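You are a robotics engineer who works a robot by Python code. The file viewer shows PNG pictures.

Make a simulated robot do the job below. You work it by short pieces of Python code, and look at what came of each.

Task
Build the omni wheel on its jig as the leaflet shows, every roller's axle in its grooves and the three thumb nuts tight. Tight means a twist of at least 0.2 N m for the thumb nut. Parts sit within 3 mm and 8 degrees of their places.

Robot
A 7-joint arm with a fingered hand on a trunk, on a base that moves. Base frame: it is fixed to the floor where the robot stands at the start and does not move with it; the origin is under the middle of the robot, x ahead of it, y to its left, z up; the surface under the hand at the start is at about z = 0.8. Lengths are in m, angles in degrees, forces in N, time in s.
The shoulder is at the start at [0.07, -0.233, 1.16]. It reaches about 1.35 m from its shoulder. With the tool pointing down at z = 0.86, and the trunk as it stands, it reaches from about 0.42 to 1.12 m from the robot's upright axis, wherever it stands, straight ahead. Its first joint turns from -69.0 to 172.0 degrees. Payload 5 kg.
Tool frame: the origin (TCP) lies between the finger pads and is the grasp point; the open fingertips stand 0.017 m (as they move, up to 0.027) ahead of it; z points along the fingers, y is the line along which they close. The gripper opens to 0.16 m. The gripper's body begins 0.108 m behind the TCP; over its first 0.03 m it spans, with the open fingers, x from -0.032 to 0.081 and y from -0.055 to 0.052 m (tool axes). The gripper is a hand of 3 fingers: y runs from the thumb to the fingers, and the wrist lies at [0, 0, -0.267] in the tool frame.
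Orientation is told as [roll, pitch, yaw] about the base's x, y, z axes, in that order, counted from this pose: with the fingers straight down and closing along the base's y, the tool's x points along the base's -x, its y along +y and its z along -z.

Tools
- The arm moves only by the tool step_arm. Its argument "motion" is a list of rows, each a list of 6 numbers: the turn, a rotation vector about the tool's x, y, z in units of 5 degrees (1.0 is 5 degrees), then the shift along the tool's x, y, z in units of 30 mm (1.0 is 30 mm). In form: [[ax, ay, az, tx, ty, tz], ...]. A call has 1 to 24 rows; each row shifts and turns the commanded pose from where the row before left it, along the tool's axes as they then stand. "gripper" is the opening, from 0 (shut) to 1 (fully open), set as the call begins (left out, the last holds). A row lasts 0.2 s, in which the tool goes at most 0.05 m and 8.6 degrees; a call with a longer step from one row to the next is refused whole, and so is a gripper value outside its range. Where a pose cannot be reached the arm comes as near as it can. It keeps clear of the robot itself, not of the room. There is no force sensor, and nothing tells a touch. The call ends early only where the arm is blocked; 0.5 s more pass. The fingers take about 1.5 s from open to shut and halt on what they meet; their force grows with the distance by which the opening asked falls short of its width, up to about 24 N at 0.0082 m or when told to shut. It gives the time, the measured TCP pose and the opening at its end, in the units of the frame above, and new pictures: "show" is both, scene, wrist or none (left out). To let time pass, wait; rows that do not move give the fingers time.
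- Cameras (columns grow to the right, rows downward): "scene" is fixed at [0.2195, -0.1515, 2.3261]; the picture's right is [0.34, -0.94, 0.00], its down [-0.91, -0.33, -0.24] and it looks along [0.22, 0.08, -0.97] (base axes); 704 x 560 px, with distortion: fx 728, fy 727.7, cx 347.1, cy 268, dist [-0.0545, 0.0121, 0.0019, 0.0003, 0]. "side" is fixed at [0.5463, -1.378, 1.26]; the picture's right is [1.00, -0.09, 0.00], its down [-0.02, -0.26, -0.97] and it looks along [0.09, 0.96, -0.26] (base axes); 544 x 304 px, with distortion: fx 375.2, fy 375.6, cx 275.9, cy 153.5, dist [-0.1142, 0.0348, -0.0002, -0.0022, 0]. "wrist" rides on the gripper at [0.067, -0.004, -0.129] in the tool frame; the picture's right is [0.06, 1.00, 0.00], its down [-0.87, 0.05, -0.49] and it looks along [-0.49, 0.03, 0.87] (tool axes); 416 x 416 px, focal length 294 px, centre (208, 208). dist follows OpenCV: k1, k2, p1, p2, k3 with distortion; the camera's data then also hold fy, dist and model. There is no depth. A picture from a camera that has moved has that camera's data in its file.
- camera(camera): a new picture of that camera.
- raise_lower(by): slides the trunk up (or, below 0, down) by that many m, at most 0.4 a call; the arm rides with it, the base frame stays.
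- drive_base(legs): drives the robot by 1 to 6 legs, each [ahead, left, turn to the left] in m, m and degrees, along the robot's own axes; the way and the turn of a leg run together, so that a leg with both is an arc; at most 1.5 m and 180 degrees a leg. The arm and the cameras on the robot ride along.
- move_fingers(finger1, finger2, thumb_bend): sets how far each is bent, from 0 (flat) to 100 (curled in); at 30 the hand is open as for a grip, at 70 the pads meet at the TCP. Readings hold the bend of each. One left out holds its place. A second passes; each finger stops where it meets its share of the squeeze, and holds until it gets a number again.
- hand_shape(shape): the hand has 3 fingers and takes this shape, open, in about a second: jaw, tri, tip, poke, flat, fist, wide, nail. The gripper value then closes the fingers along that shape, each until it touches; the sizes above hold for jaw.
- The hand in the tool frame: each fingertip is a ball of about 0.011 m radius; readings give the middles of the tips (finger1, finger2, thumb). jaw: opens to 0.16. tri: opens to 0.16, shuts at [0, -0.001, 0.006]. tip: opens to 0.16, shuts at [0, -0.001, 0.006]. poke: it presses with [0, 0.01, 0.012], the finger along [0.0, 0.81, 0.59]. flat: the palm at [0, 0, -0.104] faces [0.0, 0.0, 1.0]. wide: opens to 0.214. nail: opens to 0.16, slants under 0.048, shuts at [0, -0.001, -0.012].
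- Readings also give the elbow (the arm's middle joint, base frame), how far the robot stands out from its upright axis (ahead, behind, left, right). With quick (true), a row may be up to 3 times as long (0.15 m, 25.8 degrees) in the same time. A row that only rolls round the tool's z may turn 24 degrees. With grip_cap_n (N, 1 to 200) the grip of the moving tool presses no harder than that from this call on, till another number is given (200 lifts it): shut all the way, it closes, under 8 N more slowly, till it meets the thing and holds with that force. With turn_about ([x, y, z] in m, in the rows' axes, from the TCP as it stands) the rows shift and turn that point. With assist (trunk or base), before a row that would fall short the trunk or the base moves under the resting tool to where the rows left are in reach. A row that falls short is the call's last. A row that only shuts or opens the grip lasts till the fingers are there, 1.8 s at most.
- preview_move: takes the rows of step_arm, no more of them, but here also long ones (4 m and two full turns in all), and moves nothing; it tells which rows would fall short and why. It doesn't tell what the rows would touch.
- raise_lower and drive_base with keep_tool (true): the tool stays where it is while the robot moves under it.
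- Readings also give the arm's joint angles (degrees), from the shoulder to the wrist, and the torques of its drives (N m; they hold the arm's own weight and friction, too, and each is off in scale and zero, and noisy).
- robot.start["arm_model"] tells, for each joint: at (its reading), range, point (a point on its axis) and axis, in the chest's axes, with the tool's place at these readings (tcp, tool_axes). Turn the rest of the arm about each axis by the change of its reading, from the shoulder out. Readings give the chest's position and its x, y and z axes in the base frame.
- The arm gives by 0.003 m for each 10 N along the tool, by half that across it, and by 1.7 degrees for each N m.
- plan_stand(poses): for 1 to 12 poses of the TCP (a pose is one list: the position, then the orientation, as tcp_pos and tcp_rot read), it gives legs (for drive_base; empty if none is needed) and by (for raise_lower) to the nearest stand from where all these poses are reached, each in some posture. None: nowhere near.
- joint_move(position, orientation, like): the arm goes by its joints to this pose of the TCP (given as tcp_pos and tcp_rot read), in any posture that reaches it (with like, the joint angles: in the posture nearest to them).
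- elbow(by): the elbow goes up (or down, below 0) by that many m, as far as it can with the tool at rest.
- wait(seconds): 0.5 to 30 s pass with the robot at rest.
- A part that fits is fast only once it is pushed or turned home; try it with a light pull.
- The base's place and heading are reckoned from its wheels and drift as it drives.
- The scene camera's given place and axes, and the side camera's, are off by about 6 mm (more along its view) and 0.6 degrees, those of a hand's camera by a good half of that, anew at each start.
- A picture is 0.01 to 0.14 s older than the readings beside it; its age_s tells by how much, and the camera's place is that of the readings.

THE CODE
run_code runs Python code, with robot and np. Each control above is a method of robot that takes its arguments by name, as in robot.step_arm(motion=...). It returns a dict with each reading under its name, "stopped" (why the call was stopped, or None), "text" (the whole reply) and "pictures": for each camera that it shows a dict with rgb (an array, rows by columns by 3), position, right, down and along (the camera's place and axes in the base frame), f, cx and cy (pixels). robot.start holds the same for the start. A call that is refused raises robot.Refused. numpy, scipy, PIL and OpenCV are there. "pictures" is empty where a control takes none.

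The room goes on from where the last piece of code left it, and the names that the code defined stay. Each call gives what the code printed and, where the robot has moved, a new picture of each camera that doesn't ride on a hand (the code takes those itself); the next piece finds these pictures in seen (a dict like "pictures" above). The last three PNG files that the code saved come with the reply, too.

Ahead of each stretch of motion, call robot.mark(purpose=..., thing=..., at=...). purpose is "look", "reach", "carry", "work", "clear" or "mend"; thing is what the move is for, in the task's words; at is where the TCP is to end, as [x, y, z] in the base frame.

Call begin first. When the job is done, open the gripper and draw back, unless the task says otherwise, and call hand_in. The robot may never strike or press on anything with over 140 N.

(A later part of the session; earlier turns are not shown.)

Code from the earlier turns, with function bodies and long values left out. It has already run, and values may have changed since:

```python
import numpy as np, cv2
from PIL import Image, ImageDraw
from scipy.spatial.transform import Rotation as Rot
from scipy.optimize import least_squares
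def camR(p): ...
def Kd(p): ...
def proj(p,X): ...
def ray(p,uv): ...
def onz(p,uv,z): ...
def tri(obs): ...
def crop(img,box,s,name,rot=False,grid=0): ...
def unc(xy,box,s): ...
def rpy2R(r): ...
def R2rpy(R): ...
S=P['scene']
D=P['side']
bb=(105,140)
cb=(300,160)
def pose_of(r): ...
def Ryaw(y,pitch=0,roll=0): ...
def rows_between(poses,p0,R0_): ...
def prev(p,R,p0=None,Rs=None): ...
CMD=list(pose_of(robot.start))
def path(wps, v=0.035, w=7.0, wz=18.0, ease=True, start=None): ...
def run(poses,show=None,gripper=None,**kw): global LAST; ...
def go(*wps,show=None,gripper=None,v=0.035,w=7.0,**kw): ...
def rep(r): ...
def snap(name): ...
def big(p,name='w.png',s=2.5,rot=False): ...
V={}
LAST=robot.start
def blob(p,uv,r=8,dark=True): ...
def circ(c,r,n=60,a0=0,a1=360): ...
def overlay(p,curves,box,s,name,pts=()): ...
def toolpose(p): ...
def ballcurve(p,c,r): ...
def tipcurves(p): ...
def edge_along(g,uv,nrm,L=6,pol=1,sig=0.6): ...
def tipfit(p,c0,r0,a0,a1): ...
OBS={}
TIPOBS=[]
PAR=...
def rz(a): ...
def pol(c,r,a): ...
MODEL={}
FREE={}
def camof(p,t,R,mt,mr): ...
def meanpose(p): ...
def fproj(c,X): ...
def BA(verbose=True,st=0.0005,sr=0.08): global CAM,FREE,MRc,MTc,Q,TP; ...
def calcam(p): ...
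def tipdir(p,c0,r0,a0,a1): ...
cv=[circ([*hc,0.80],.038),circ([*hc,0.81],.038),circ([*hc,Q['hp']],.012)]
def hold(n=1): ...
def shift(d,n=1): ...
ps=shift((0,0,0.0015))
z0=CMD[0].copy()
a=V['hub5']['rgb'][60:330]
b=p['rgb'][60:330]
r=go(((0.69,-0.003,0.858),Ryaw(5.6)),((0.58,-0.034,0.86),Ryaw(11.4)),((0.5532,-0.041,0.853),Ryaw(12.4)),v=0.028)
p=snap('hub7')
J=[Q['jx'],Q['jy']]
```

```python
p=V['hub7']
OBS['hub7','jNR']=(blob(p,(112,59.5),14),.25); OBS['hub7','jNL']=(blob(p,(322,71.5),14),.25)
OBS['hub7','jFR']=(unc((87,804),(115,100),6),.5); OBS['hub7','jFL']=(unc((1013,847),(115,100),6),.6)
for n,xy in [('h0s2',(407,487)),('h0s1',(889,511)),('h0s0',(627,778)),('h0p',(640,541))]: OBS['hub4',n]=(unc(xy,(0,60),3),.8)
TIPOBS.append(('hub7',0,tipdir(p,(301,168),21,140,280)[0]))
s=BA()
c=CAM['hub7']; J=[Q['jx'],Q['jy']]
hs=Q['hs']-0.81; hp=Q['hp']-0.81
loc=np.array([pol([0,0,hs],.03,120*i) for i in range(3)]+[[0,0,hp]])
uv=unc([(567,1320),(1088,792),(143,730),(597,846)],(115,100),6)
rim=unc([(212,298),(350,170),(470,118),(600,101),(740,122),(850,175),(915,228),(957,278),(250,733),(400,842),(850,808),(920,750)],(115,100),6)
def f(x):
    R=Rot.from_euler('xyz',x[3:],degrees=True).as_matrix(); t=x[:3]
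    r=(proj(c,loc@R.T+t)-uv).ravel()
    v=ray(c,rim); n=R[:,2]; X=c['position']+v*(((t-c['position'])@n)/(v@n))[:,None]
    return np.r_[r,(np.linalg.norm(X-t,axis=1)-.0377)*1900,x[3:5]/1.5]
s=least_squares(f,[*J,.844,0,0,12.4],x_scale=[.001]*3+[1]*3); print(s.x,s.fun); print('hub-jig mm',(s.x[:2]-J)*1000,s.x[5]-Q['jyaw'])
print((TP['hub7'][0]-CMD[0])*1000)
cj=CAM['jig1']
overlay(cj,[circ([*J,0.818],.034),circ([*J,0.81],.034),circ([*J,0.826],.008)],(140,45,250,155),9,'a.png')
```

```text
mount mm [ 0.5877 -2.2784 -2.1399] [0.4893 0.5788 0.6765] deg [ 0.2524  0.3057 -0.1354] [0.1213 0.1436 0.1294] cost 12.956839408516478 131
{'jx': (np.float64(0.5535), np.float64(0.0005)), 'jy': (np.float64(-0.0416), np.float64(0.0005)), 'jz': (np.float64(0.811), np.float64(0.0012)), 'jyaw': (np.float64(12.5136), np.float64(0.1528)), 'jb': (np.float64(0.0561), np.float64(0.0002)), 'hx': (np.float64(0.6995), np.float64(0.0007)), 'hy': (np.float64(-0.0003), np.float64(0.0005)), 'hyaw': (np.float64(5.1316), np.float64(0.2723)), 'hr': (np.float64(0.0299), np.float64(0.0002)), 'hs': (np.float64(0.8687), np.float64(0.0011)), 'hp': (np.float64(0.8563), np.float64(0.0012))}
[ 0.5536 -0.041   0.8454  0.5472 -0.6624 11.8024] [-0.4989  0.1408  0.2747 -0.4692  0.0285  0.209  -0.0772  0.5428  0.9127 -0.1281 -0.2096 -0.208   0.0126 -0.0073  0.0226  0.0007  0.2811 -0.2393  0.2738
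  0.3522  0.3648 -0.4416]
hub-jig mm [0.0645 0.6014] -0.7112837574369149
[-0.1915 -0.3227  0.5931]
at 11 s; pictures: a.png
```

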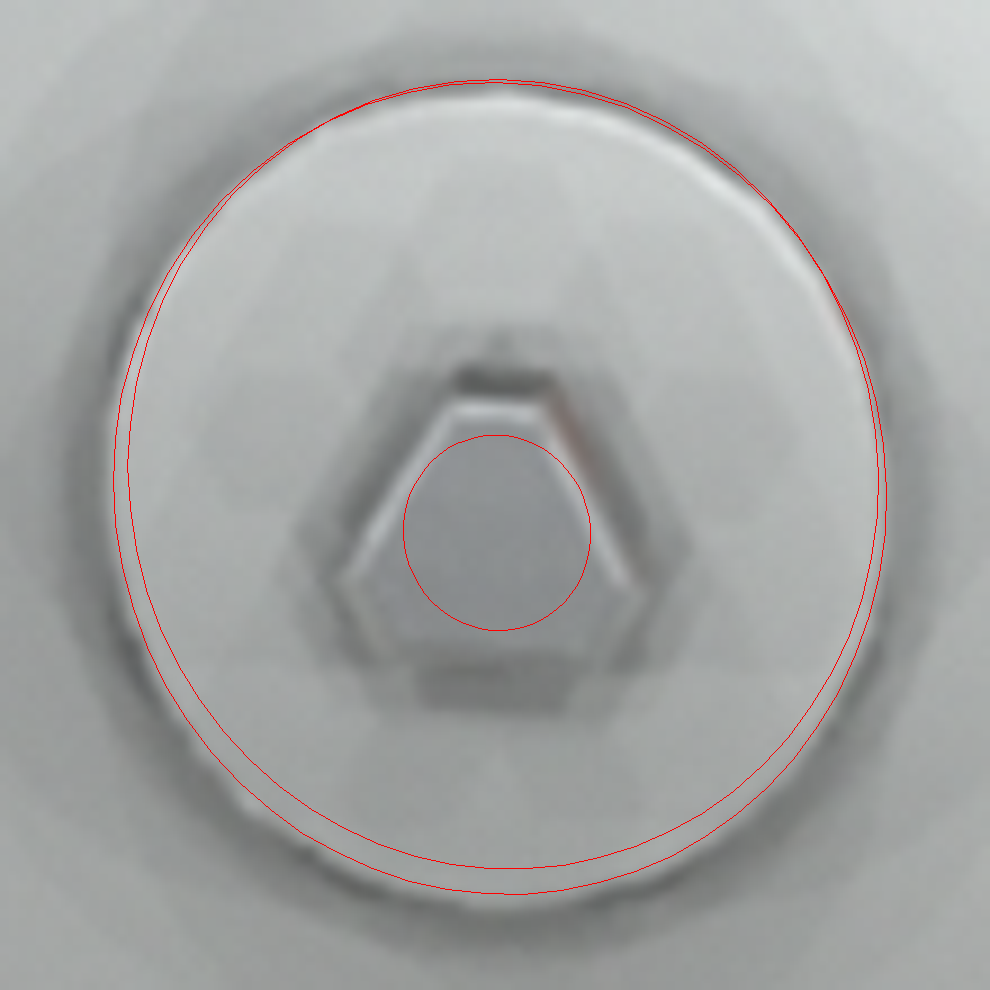

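```python
p0=CMD[0]+np.array([0,-.0006,0]); Rn=Ryaw(13.1,pitch=0.4,roll=-0.2)
r=run([(p0+np.array([0,0,-d]),Rn) for d in (0.001,0.003,0.006,0.009,0.012,0.014)])
rep(r); p=snap('hub8')
overlay(calcam(p),[],(0,0,416,416),3,'a.png',[MODEL[n](Q) for n in ['jFR','jFL','jNL','jNR']])
crop(p['rgb'],(115,100,315,330),6,'b.png',grid=10)
```

```text
t 12.2 tcp [0.5528, -0.0411, 0.8423] [-0.2, 0.2, 13.3] err mm [-0.4  0.5  3.3] w 0.067 bend [54.0, 54.0, 53.0]
  tips [[0.0155, 0.0429, 0.0062], [-0.0144, 0.0427, 0.0062], [0.0, -0.0461, 0.0049]]
  q [118.1, 22.7, -117.7, 129.6, -62.0, 10.1, 89.7] tau [25.52, -1.64, 9.05, 0.53, 0.41, 0.25, -0.03]
at 12 s; pictures: scene, side, a.png, b.png
```

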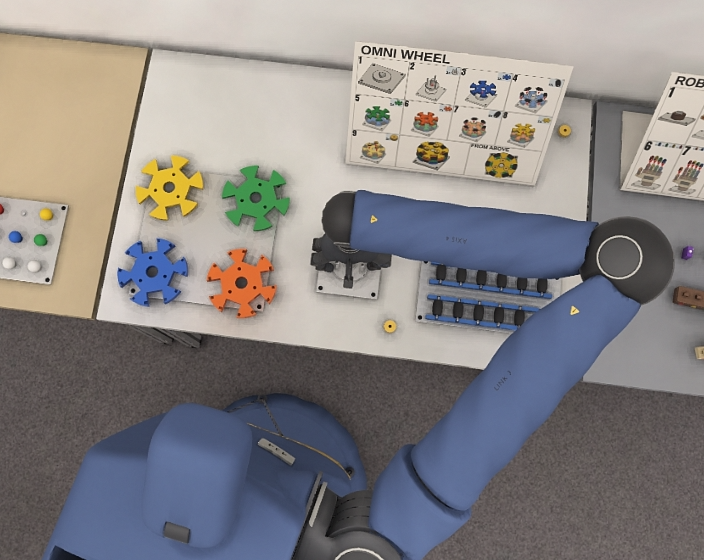

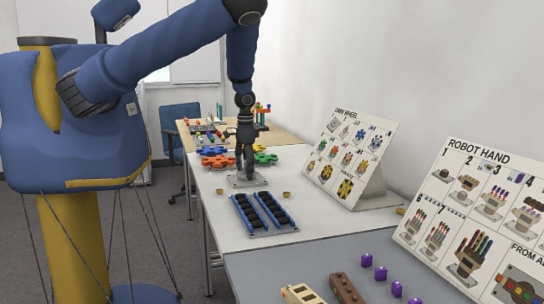

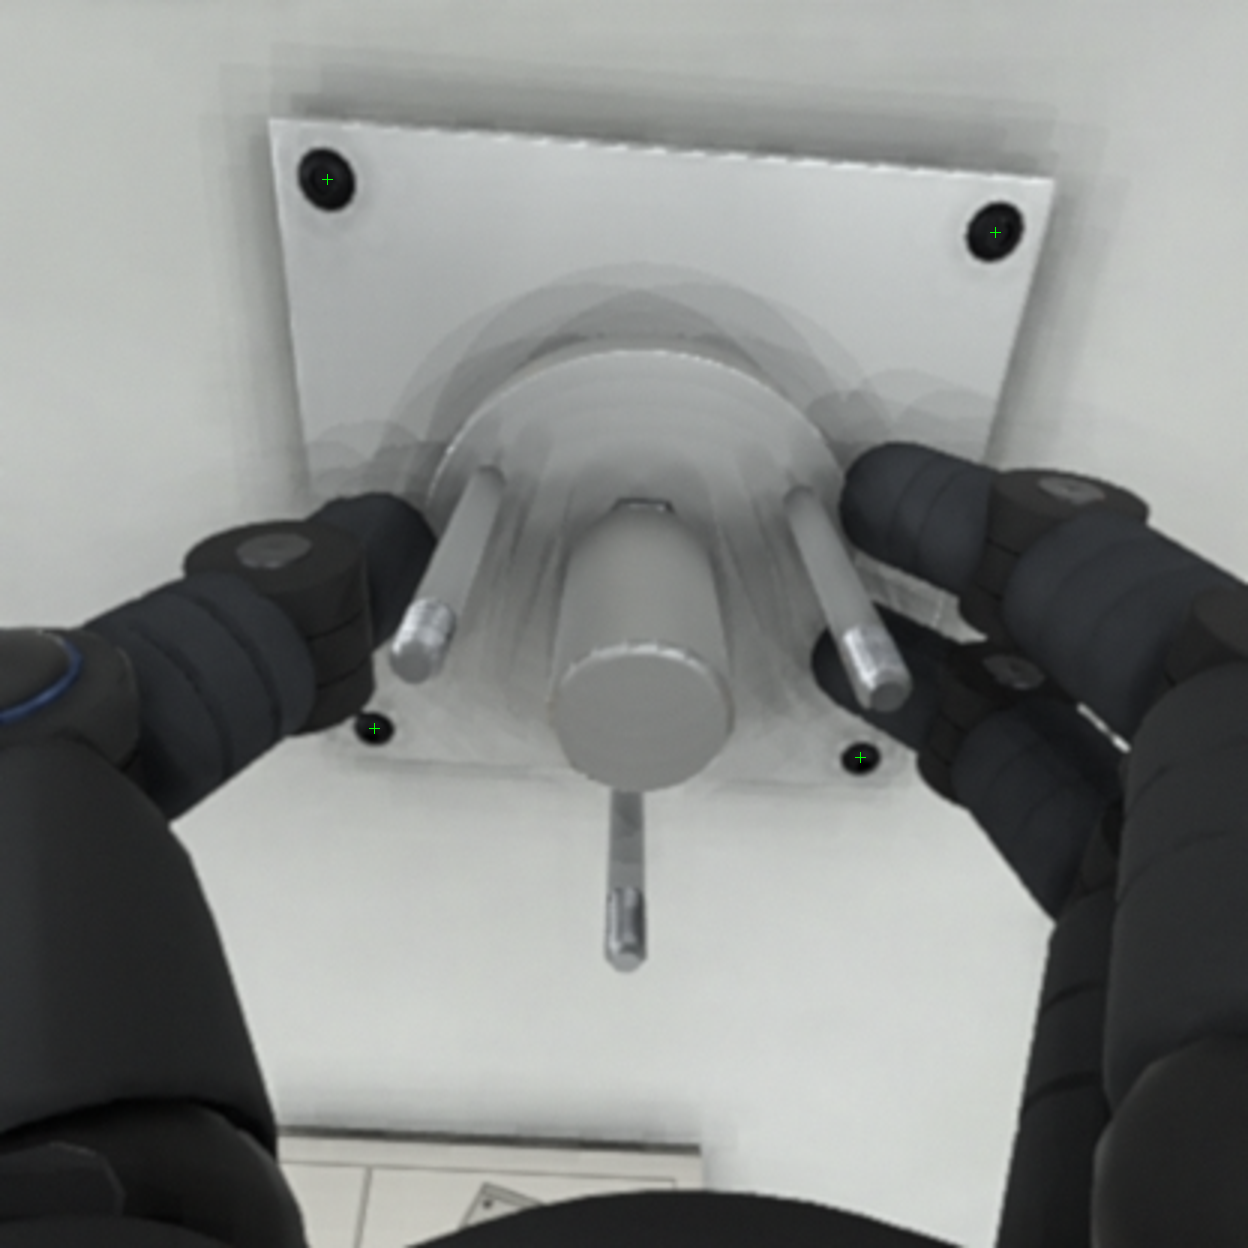

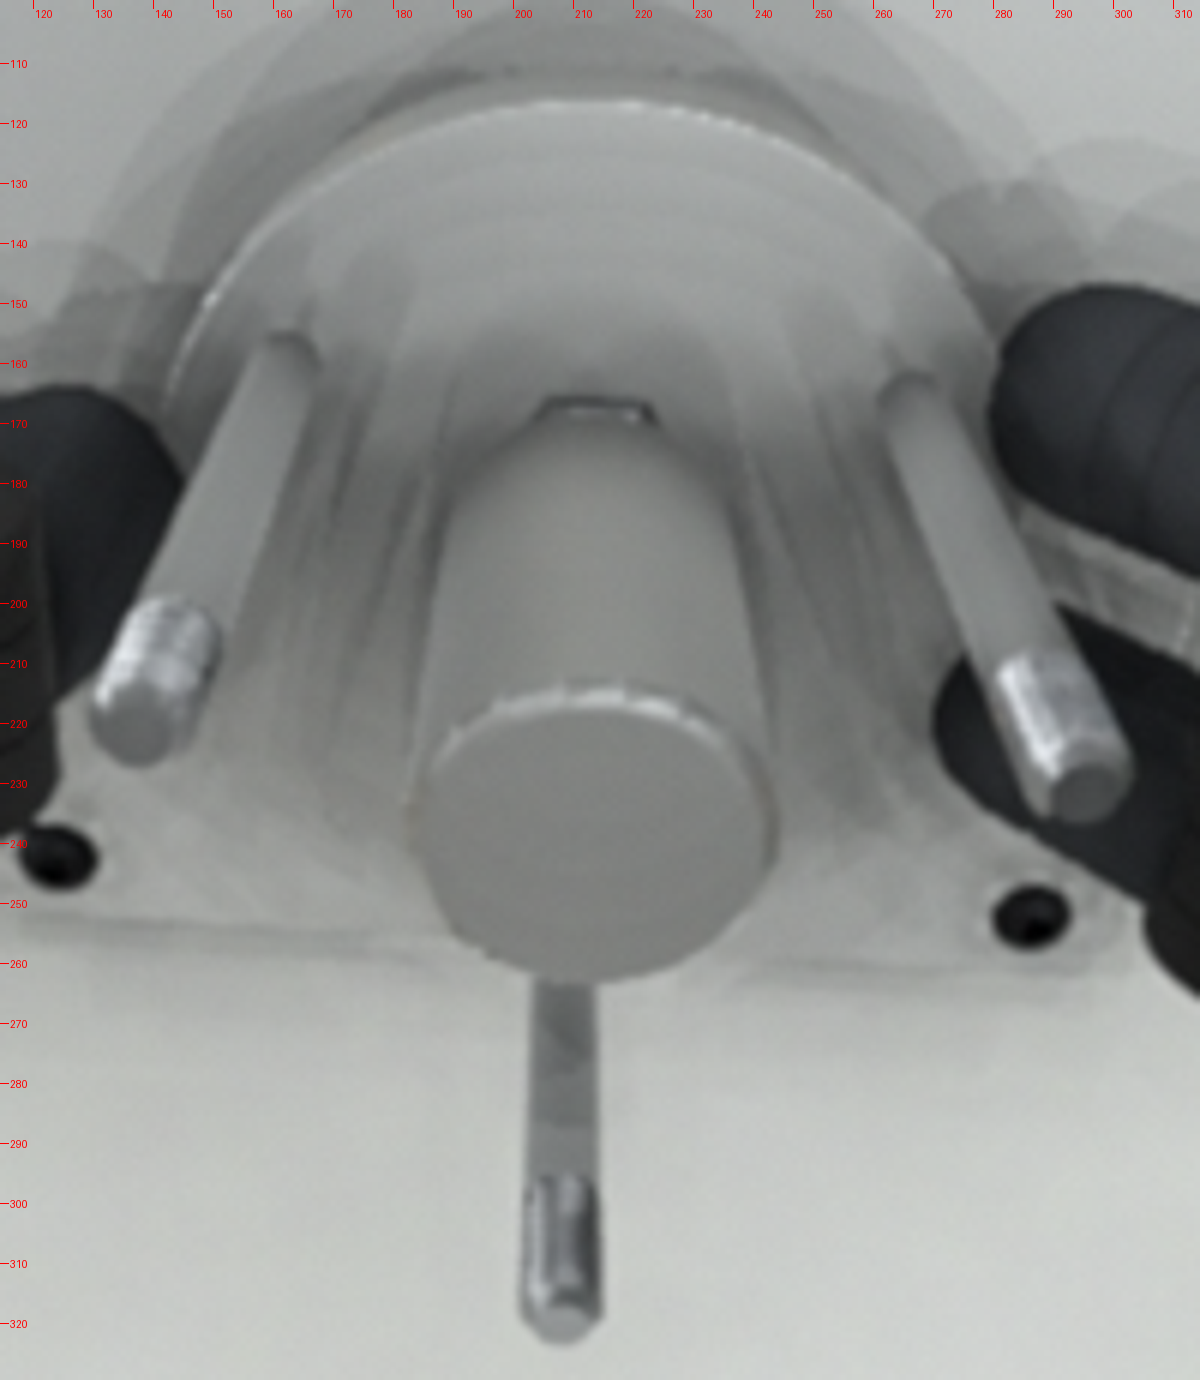

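```python
p=V['hub8']
for n,u,rr in [('jNR',(108.5,59.5),14),('jNL',(331,77),14),('jFL',(286.3,252.3),9)]: OBS['hub8',n]=(blob(p,u,rr),.25)
OBS['hub8','jFR']=(unc((60,857),(115,100),6),.4)
s=BA()
SP=dict(jFL=(138,385),jFR=(397,417),jNL=(103,639),jNR=(365,673),rkFL=(629,507))
SO={n:blob(S,unc(xy,cb,5),4) for n,xy in SP.items()}; SO['h0p']=unc((276,153),cb,5)
def pt(n): return MODEL[n](Q) if n in MODEL else FREE[n]
def fitfixed(S,SO,extra=()):
    def mk(x):
        c=dict(S); M=Rot.from_rotvec(x[3:]*0.5,degrees=True).as_matrix()@camR(S); c['position']=S['position']+x[:3]*0.006; c['right'],c['down'],c['along']=M; return c
    def f(x):
        c=mk(x); return np.r_[np.concatenate([(proj(c,pt(n))[0]-u)/0.25 for n,u in SO.items()]+[(proj(c,X)[0]-u)/0.3 for X,u in extra]),x]
    s=least_squares(f,np.zeros(6)); print(s.x,np.abs(s.fun[:-6]).max()); return mk(s.x)
Sc=fitfixed(S,SO)
H=dict(blue=[(273,706),(212,843),(359,818)],green=[(930,267),(822,363),(961,402)],orange=[(806,772),(749,909),(898,885)],yellow=[(411,207),(303,301),(438,340)])
PL={}
for n,hh in H.items():
    X=onz(Sc,[blob(S,unc(h,bb,6),3) for h in hh],0.835); c=X.mean(0); a=np.degrees(np.arctan2(*(X-c)[:,1::-1].T))
    PL[n]=(c,np.mean((a+60)%120-60)); print(n,c,a,np.linalg.norm(X-c,axis=1))
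def ortho(cam,c,z,half,res=0.0002,yaw=0):
    n=int(2*half/res); g=(np.arange(n)+.5)*res-half; a,b=np.meshgrid(-g,-g,indexing='ij')
    X=np.c_[a.ravel(),b.ravel(),0*a.ravel()]@rz(yaw).T+[c[0],c[1],z]; uv=proj(cam,X).astype(np.float32)
    return cv2.remap(cam['rgb'],uv[:,0].reshape(n,n),uv[:,1].reshape(n,n),cv2.INTER_CUBIC)
im=Image.fromarray(ortho(Sc,PL['blue'][0],0.835,0.09,yaw=PL['blue'][1])); d=ImageDraw.Draw(im)
for rr in (30,45,60,70): d.ellipse([450-rr*5,450-rr*5,450+rr*5,450+rr*5],outline=(255,0,0))
im.save('a.png'); crop(D['rgb'],(190,135,300,180),14,'b.png')
```

```text
mount mm [ 0.5715 -2.2003 -2.1606] [0.4642 0.5578 0.6709] deg [ 0.2425  0.3298 -0.1293] [0.1001 0.1359 0.1205] cost 13.509027923402783 145
{'jx': (np.float64(0.5535), np.float64(0.0005)), 'jy': (np.float64(-0.0417), np.float64(0.0005)), 'jz': (np.float64(0.8111), np.float64(0.001)), 'jyaw': (np.float64(12.5253), np.float64(0.1423)), 'jb': (np.float64(0.0561), np.float64(0.0002)), 'hx': (np.float64(0.6995), np.float64(0.0007)), 'hy': (np.float64(-0.0003), np.float64(0.0005)), 'hyaw': (np.float64(5.1342), np.float64(0.2679)), 'hr': (np.float64(0.0299), np.float64(0.0002)), 'hs': (np.float64(0.8687), np.float64(0.001)), 'hp': (np.float64(0.8563), np.float64(0.0011))}
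[-0.2037 -0.2256 -1.5319  1.5536 -0.2348  0.1993] 1.5162478592452544
blue [0.3954 0.3427 0.835 ] [ 29.1971 149.5426 -90.6604] [0.0301 0.0301 0.0299]
green [0.6208 0.1975 0.835 ] [   3.7378  123.6003 -116.6952] [0.0301 0.0299 0.0301]
orange [0.4369 0.1574 0.835 ] [ 29.4495 149.7481 -90.4182] [0.0301 0.0301 0.0299]
yellow [0.5793 0.3821 0.835 ] [   3.8172  123.8303 -115.8729] [0.0297 0.0299 0.0298]
at 12 s; pictures: a.png, b.png
```

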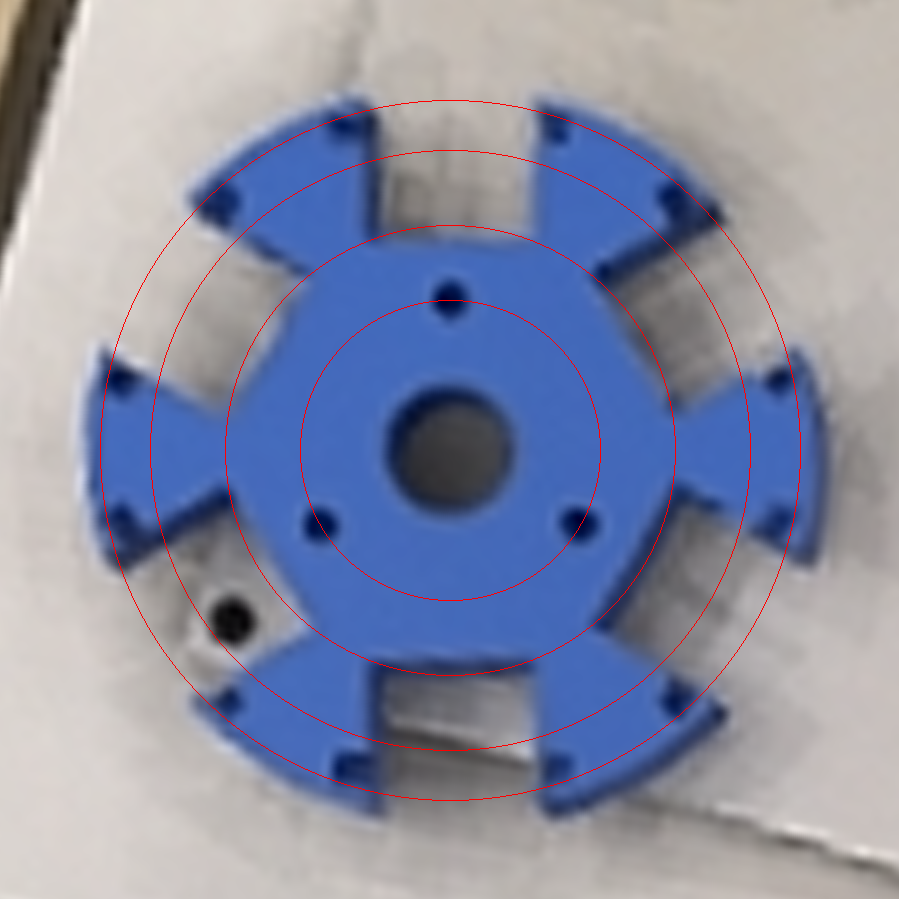

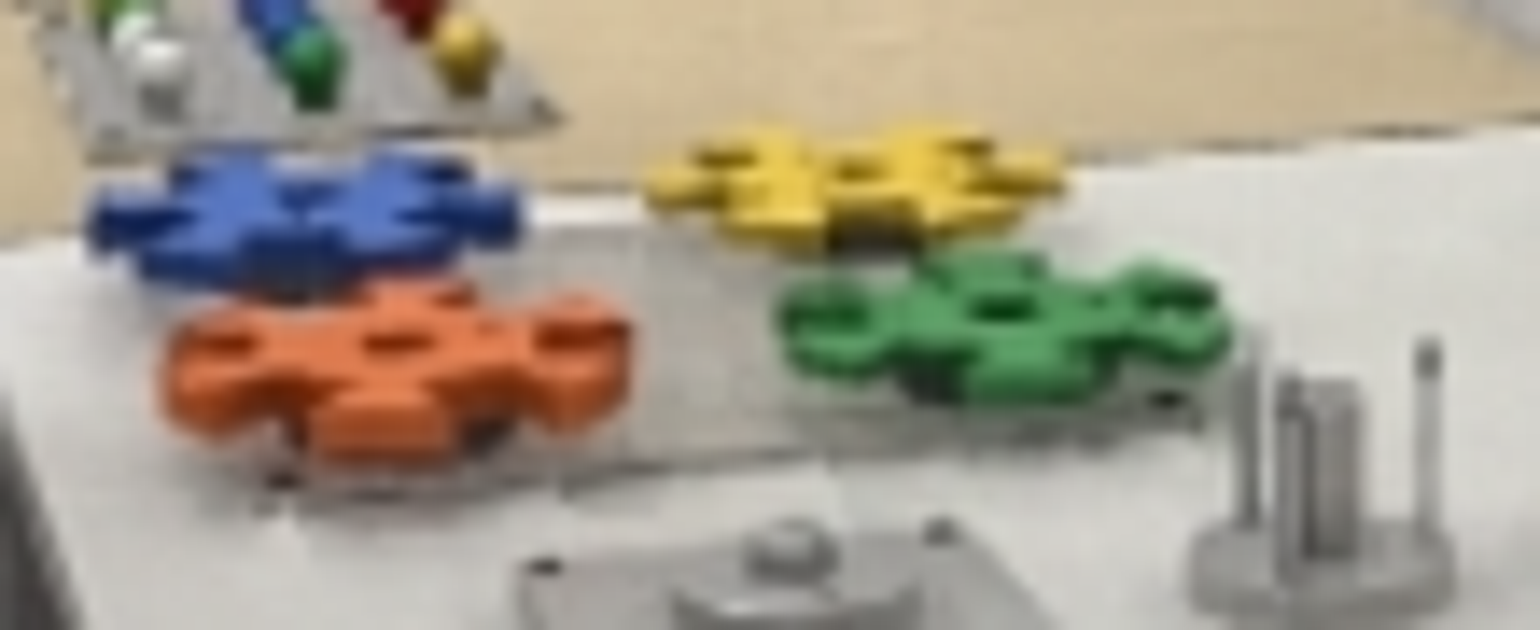

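```python
robot.mark(purpose='clear',thing='hub',at=[0.5532,-0.0413,0.925])
ps=shift((0,0,0.002))
r=run(ps*2+path([((0.5532,-0.0413,0.925),Ryaw(13.5))],v=0.025,start=ps[0]),gripper=1.0)
rep(r); p=snap('hub9')
J=[Q['jx'],Q['jy']]
overlay(calcam(p),[circ([*J,0.834],.038),circ([*J,0.880],.012)],(100,0,320,240),5,'a.png',[MODEL[n](Q) for n in ['jFR','jFL','jNL','jNR']]+[pol([*J,0.8925],.03,Q['jyaw']+120*i) for i in range(3)])
```

```text
t 14.1 tcp [0.5533, -0.0405, 0.9242] [-0.3, 0.1, 13.3] err mm [ 0.1  0.8 -0.8] w 0.1599 bend [30.0, 29.0, 29.0]
  tips [[0.0149, 0.0909, 0.0055], [-0.0149, 0.0908, 0.0073], [0.0001, -0.0914, 0.0045]]
  q [125.0, 24.5, -113.8, 129.8, -63.9, 19.1, 89.7] tau [28.0, -1.23, 11.05, -2.18, 0.07, 0.14, -0.1]
at 14 s; pictures: scene, side, a.png
```

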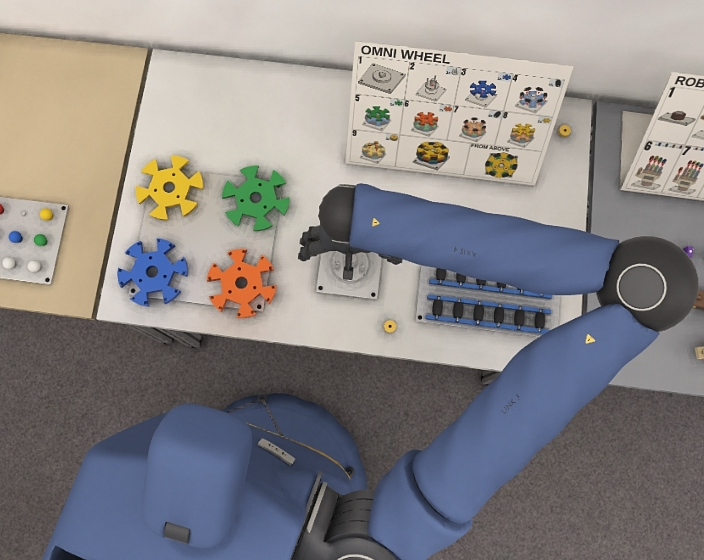

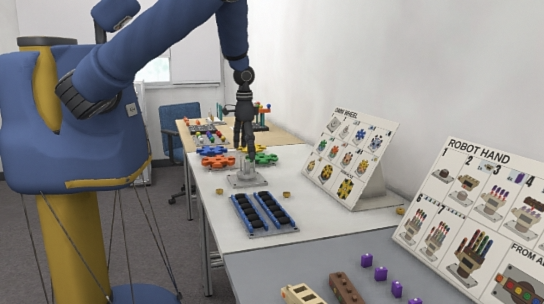

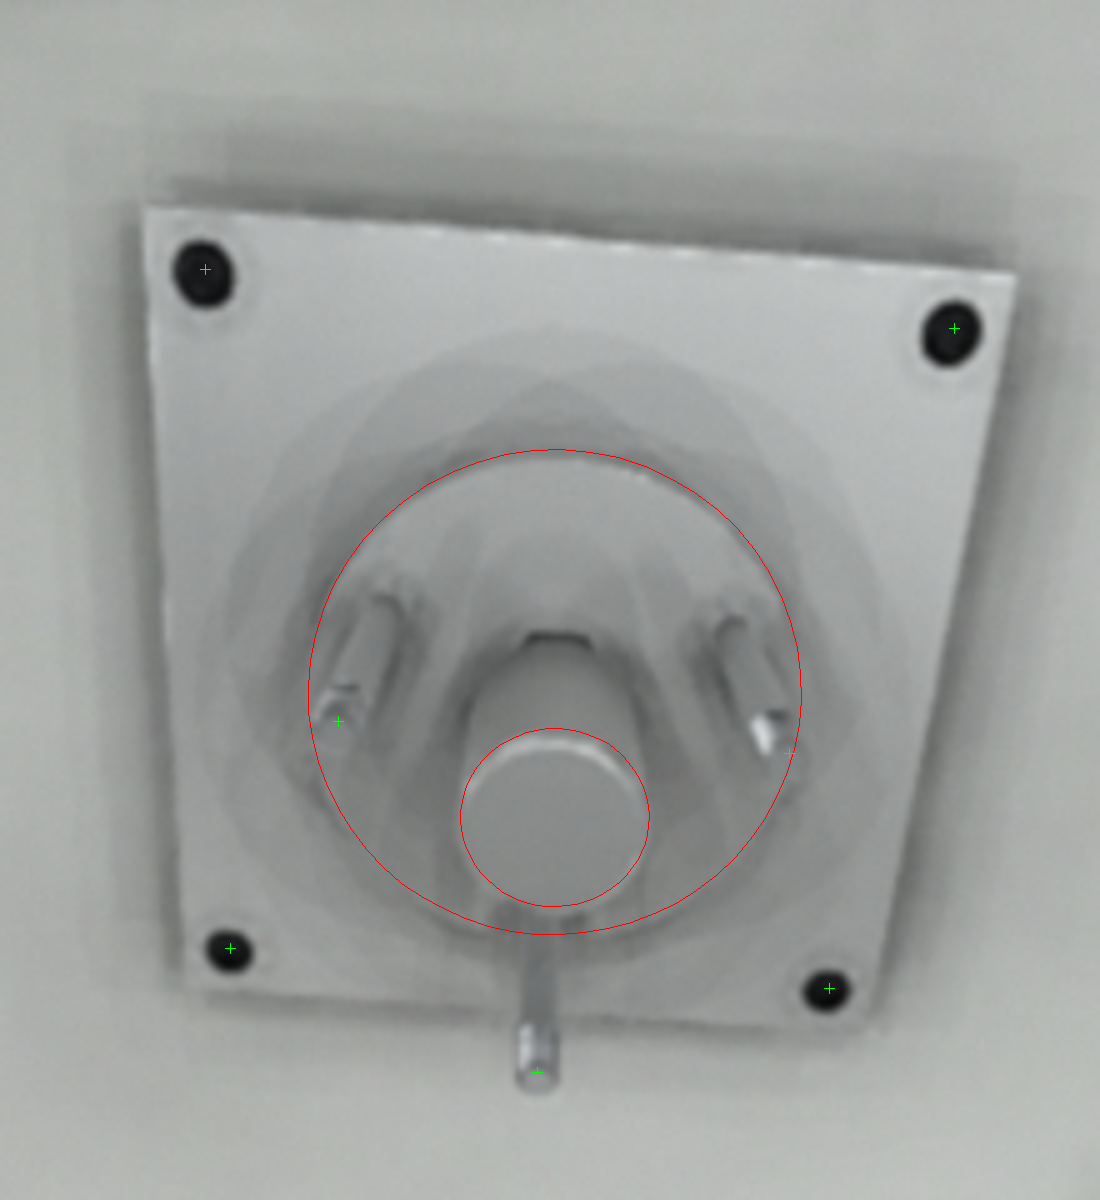

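```python
PAR.update(Hx=(0.5535,.001),Hy=(-0.0417,.001),Hyaw=(12.5,2),Hdz=(0.024,.003))
for i in range(3): MODEL['s%d'%i]=(lambda q,i=i: pol([q['Hx'],q['Hy'],q['hs']+q['Hdz']],q['hr'],q['Hyaw']+120*i))
MODEL['post']=lambda q: np.array([q['Hx'],q['Hy'],q['hp']+q['Hdz']])
for n,xy in [('s0',(563,1322)),('s1',(1083,792)),('s2',(135,727)),('post',(591,846))]: OBS['hub8',n]=(unc(xy,(115,100),6),.5)
for n,xy,sg in [('s0',(537,1078),.4),('s1',(788,757),.9),('s2',(338,727),.9),('post',(553,822),.5)]: OBS['hub9',n]=(unc(xy,(100,0),5),sg)
def autobolts(v,names,rad=0.0048):
    p=V[v]; c=calcam(p); out=[]
    for n in names:
        X=pt(n); u=proj(c,X)[0]; rr=rad*p['f']/((X-c['position'])@c['along'])*1.7
        if rr<u[0]<415-rr and rr<u[1]<415-rr:
            b=blob(p,u,int(np.ceil(rr))); OBS[v,n]=(b,.25); out.append((n,np.round(b-u,1)))
    print(v,out)
JB=['jFR','jFL','jNL','jNR']
autobolts('hub9',JB)
robot.mark(purpose='reach',thing='blue plate',at=[0.3954,0.3427,0.835])
r=go(((0.54,-0.005,0.93),Ryaw(14.5)),((0.3954,0.3427,0.89),Ryaw(29.3)),v=0.045)
rep(r); p=snap('blue1')
def platepts(c,yaw,z): return [pol([c[0],c[1],z],.03,yaw+120*i) for i in range(3)]
overlay(calcam(p),[circ([*PL['blue'][0][:2],0.835],.0735)],(0,0,416,416),3,'a.png',platepts(PL['blue'][0],PL['blue'][1],.835))
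```

```text
hub9 [('jFR', array([-0.2,  0.6])), ('jFL', array([-0.5,  0.6])), ('jNL', array([-0.6,  1. ])), ('jNR', array([-0.3,  1.1]))]
t 17.4 tcp [0.3949, 0.3435, 0.8883] [-0.1, 0.1, 29.4] err mm [-0.5  0.8 -1.7] w 0.1599 bend [30.0, 30.0, 29.0]
  tips [[0.0149, 0.0909, 0.0055], [-0.0149, 0.0908, 0.0073], [0.0001, -0.0914, 0.0045]]
  q [121.6, -17.4, -100.5, 110.5, -60.3, 21.0, 101.4] tau [23.44, 11.85, 12.01, -2.77, 0.12, 0.05, 0.02]
at 17 s; pictures: scene, side, a.png
```

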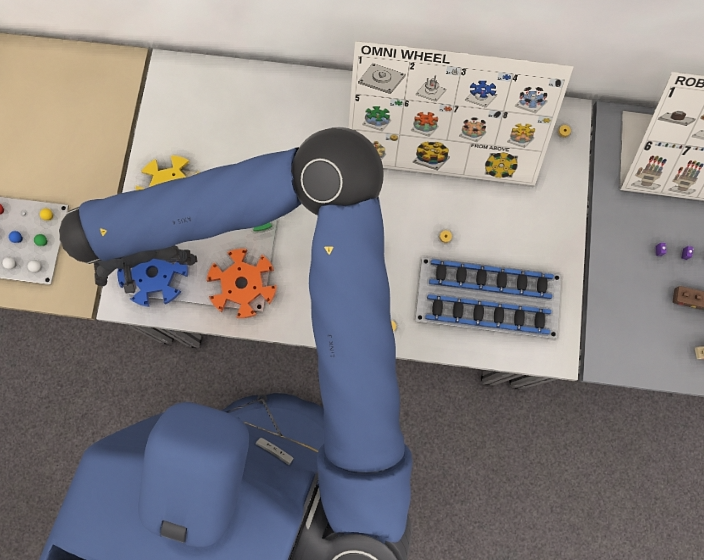

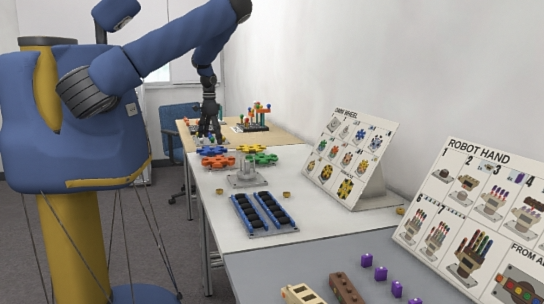

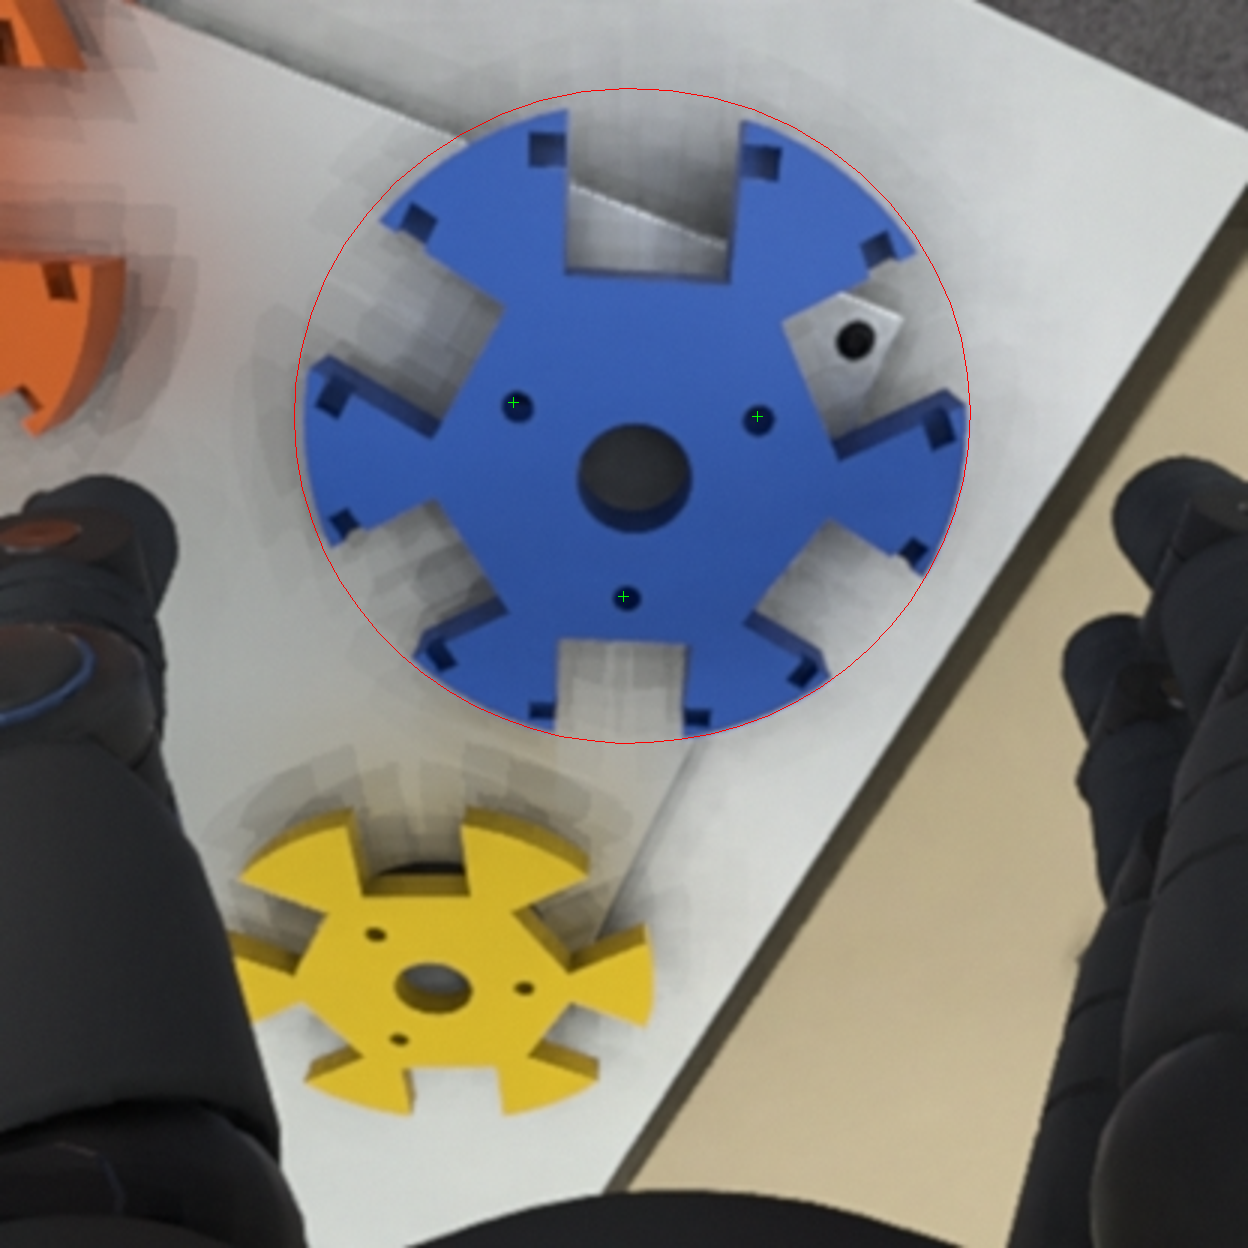

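```python
def blobc(p,uv,r,ch=None):
    q=dict(p); a=p['rgb'].astype(float); q['rgb']=np.repeat(a.max(2)[:,:,None],3,2); return blob(q,uv,r)
p=V['blue1']; c=calcam(p)
hb=[blobc(p,proj(c,X)[0]+[1,1],9) for X in platepts(PL['blue'][0],PL['blue'][1],.835)]
def holefit(c,uv,x0):
    def f(x): return (proj(c,platepts(x[:2],x[3],x[2]))-uv).ravel()
    s=least_squares(f,x0,x_scale=[.001,.001,.001,1]); return s.x,s.fun
xb,e=holefit(c,np.array(hb),[.395,.343,.835,29.3]); print(xb,e)
hy=[blobc(p,unc(u,(0,0),3),6) for u in [(399,1040),(524,988),(375,934)]]
xy_,e=holefit(c,np.array(hy),[.579,.382,.835,3.9]); print(xy_,e)
def gridim(a,half,res,name,step=10):
    im=Image.fromarray(a); d=ImageDraw.Draw(im); n=a.shape[0]
    for k in range(-int(half*1000)//step*step,int(half*1000)+1,step):
        x=n/2+k/1000/res; d.line([x,0,x,10],fill=(255,0,0)); d.text((x+2,10),str(-k),fill=(255,0,0)); d.line([0,x,10,x],fill=(255,0,0)); d.text((12,x-5),str(-k),fill=(255,0,0))
    d.line([n/2-6,n/2,n/2+6,n/2],fill=(0,255,0)); d.line([n/2,n/2-6,n/2,n/2+6],fill=(0,255,0))
    if name: im.save(name)
    return im
gridim(ortho(c,xb[:2],xb[2],0.08,res=0.000125,yaw=xb[3]),0.08,0.000125,'a.png')
crop(p['rgb'],(0,0,60,160),8,'b.png')
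```

```text
[ 0.3961  0.344   0.8337 29.493 ] [-0.0469 -0.0627  0.0641 -0.007  -0.0219  0.0629]
[0.5816 0.3854 0.8281 3.6069] [ 0.0178  0.0001 -0.0105  0.0213 -0.0062 -0.0205]
at 17 s; pictures: a.png, b.png
```

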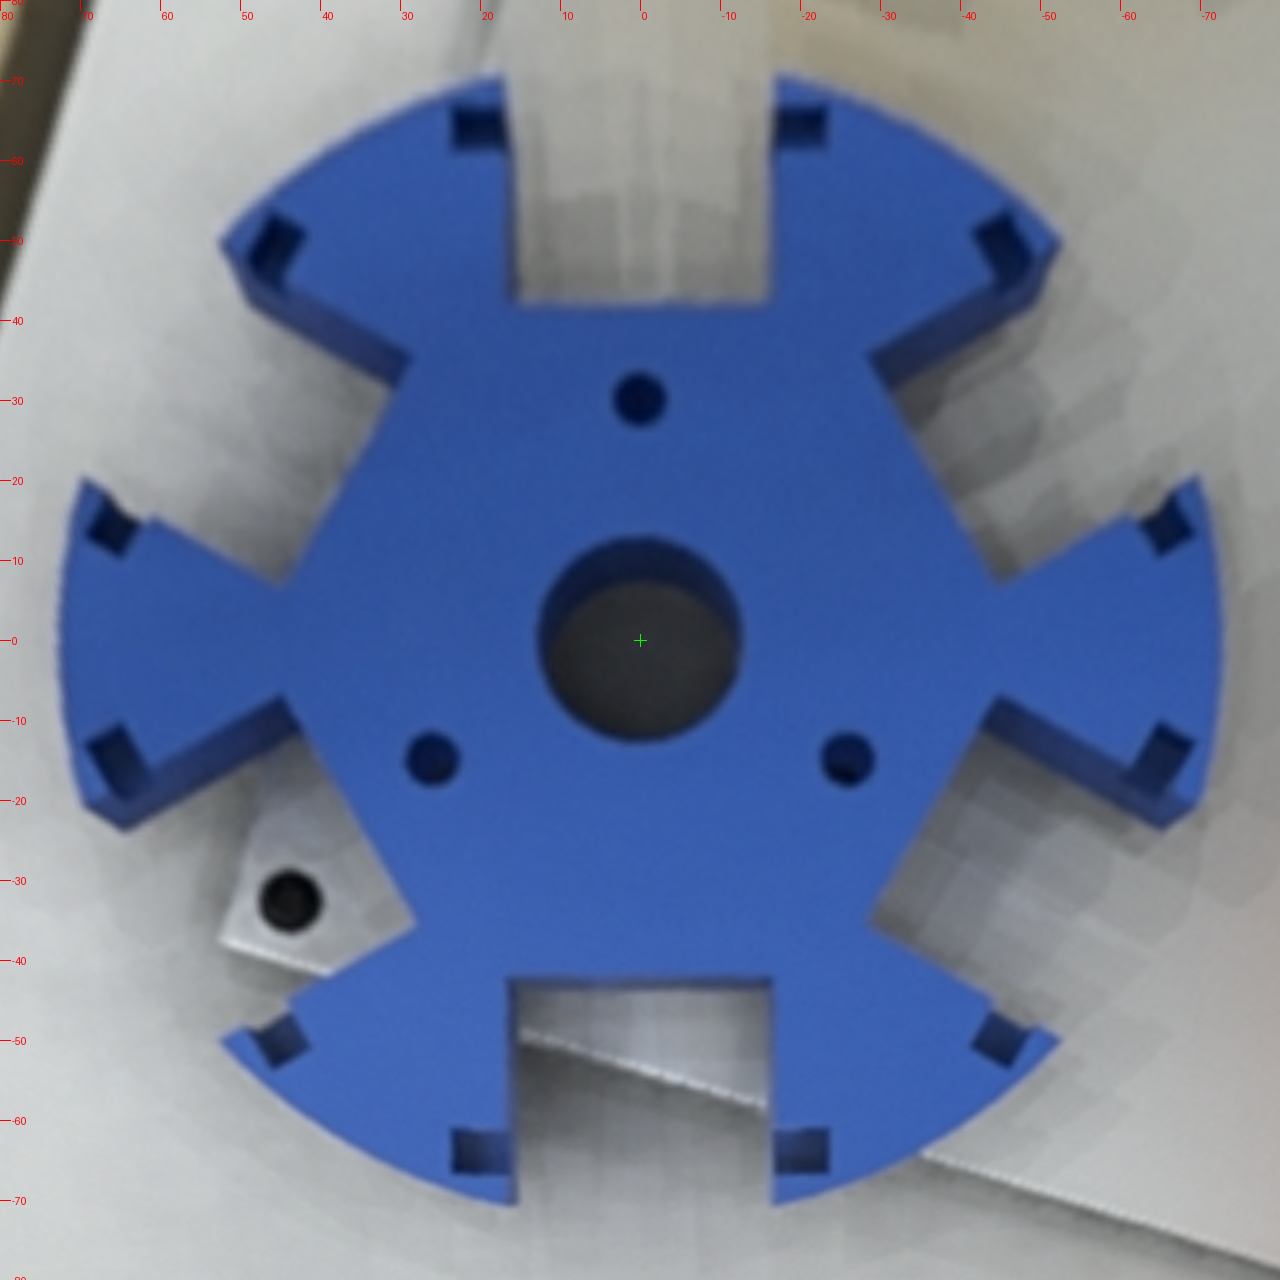

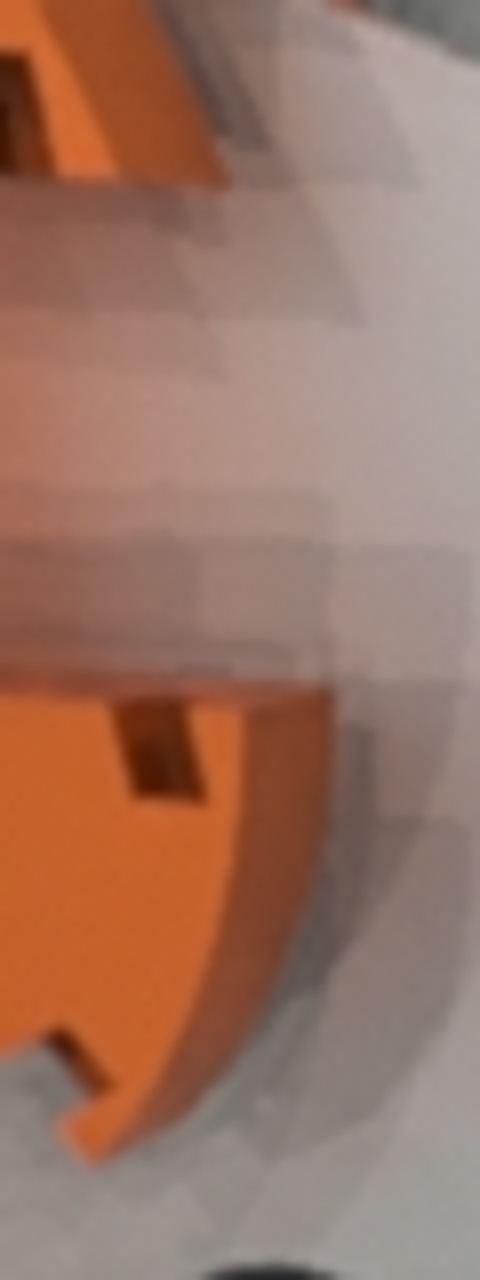

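```python
def close(g=0.0,extra=2,**kw):
    r=robot.step_arm(motion=[[0,0,0,0,0,0]],gripper=g,**kw)
    if extra: r=robot.step_arm(motion=[[0,0,0,0,0,0]]*extra)
    global LAST; LAST=r; return r
r=go(((0.3963,0.3433,0.86),Ryaw(29.4)),((0.3963,0.3433,0.833),Ryaw(29.4)),v=0.02)
rep(r); p=snap('blue2')
r=close(); rep(r); p=snap('blue3')
big(p,'a.png',3)
```

```text
t 18.6 tcp [0.393, 0.3429, 0.8309] [-0.1, 0.1, 29.4] err mm [-3.3 -0.4 -2.1] w 0.1599 bend [30.0, 30.0, 29.0]
  tips [[0.0149, 0.0909, 0.0055], [-0.0149, 0.0908, 0.0073], [0.0001, -0.0914, 0.0045]]
  q [118.0, -19.6, -104.7, 110.3, -58.4, 16.5, 101.7] tau [23.75, 10.18, 12.17, -1.86, 0.25, 0.09, 0.02]
t 20.4 tcp [0.3939, 0.344, 0.8332] [-0.1, 0.0, 29.4] err mm [-2.4  0.7  0.2] w 0.139 bend [36.0, 36.0, 36.0]
  tips [[0.0144, 0.0781, 0.0073], [-0.0149, 0.0789, 0.0071], [-0.0004, -0.0808, 0.0049]]
  q [118.0, -19.5, -104.6, 110.3, -58.4, 16.5, 101.7] tau [23.73, 10.99, 12.19, -1.15, 0.28, 0.02, 0.04]
at 20 s; pictures: scene, side, a.png
```

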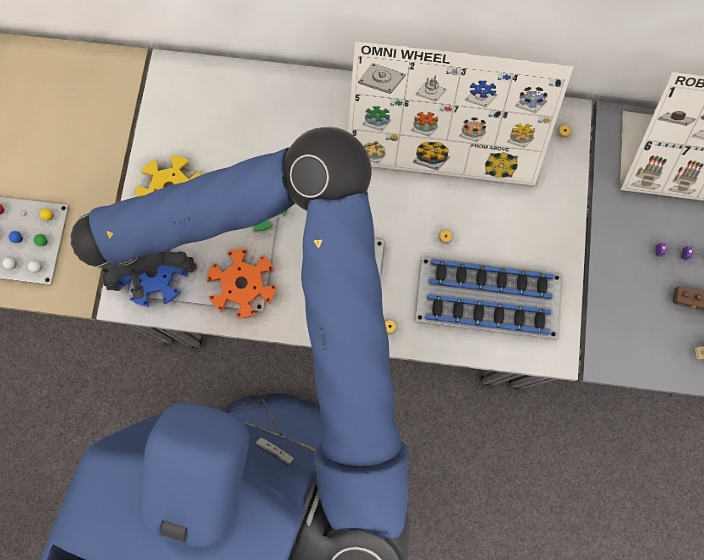

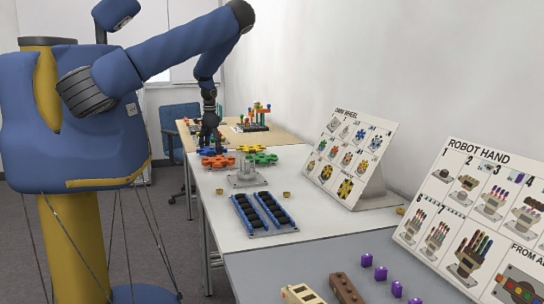

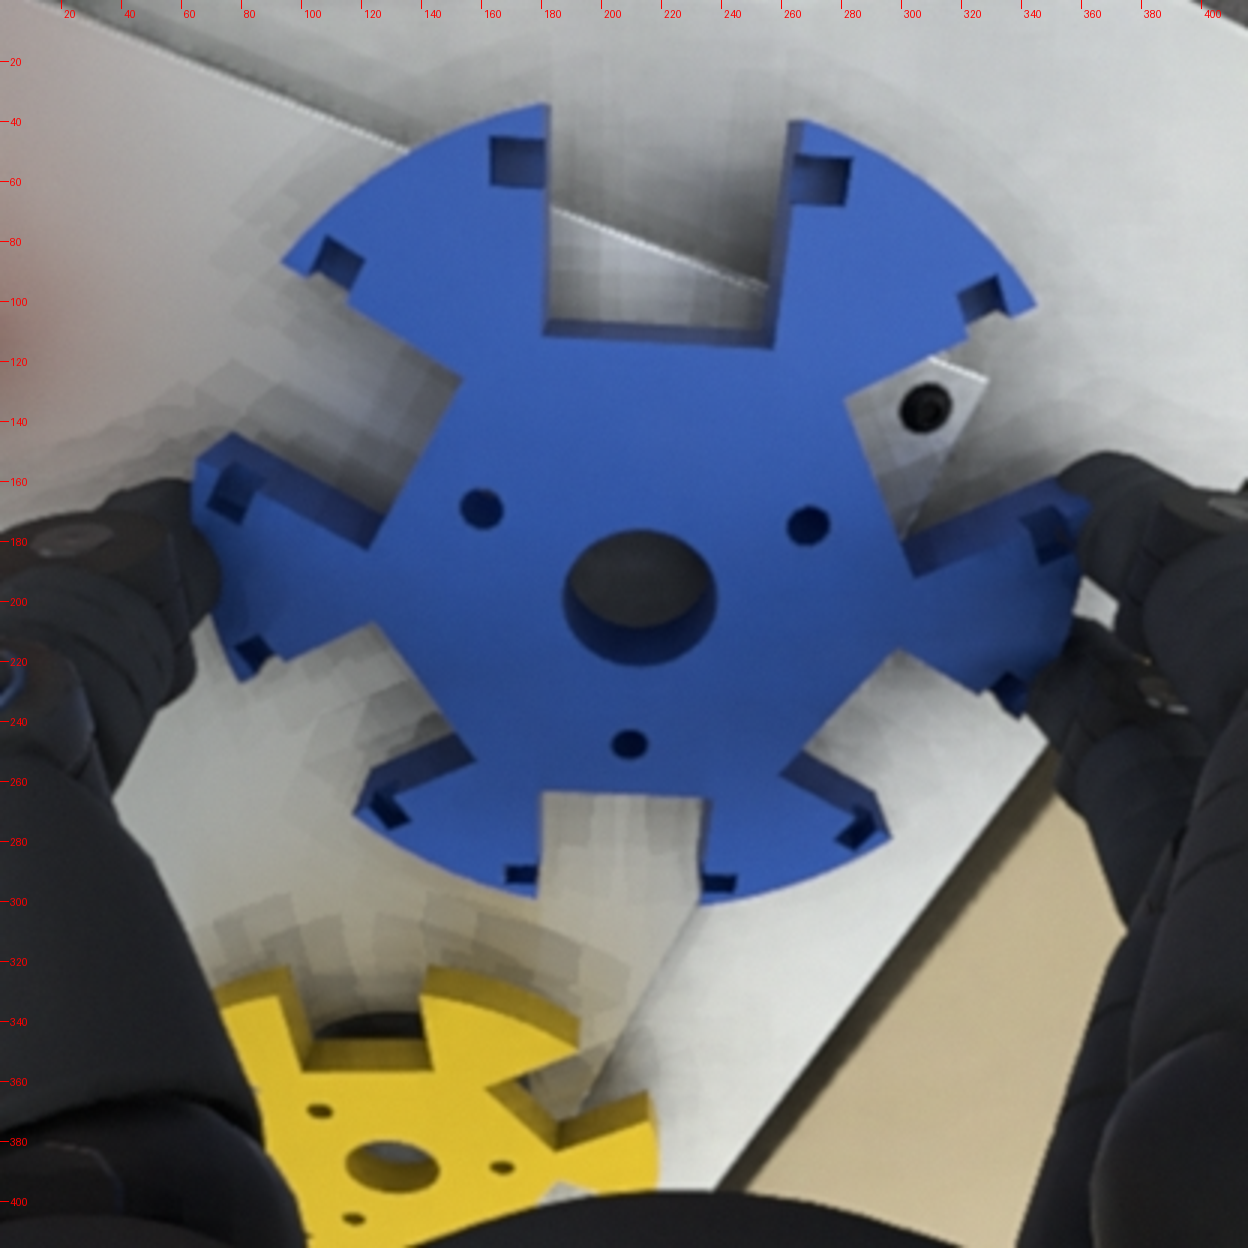

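```python
p=V['blue3']; c=calcam(p); t,R=meanpose(p)
hb=np.array([blobc(p,unc(u,(0,0),3),10) for u in [(629,745),(808,526),(482,509)]])
x,e=holefit(c,hb,xb); print(x,e); inh=R.T@(x[:3]-t); dy=x[3]-R2rpy(R)[2]; print('in hand',inh,dy)
Rt=Ryaw(Q['Hyaw']-dy); tgt=np.array([Q['Hx'],Q['Hy'],0.8927+0.006+0.014])-Rt@inh; print(tgt)
robot.mark(purpose='carry',thing='blue plate',at=[float(tgt[0]),float(tgt[1]),0.847])
r=go((CMD[0]+[0,0,0.03],CMD[1]),((0.415,0.30,0.91),Ryaw(27)),((0.54,-0.01,0.925),Ryaw(13.5)),(tgt,Rt),v=0.035)
rep(r); p=snap('blue4'); big(p,'a.png',3); big(V['hub9'],'b.png',3)
```

```text
[ 0.3952  0.3439  0.8344 29.5828] [ 0.004   0.0037 -0.004   0.0014  0.0005 -0.0046]
in hand [-0.0018 -0.0001 -0.0013] 0.21103132764254084
Traceback (most recent call last):
  File "code23", line 5, in <module>
    Rt=Ryaw(Q['Hyaw']-dy); tgt=np.array([Q['Hx'],Q['Hy'],0.8927+0.006+0.014])-Rt@inh; print(tgt)
            ~^^^^^^^^
KeyError: 'Hyaw'
at 20 s; pictures: none, as the robot has not moved
```

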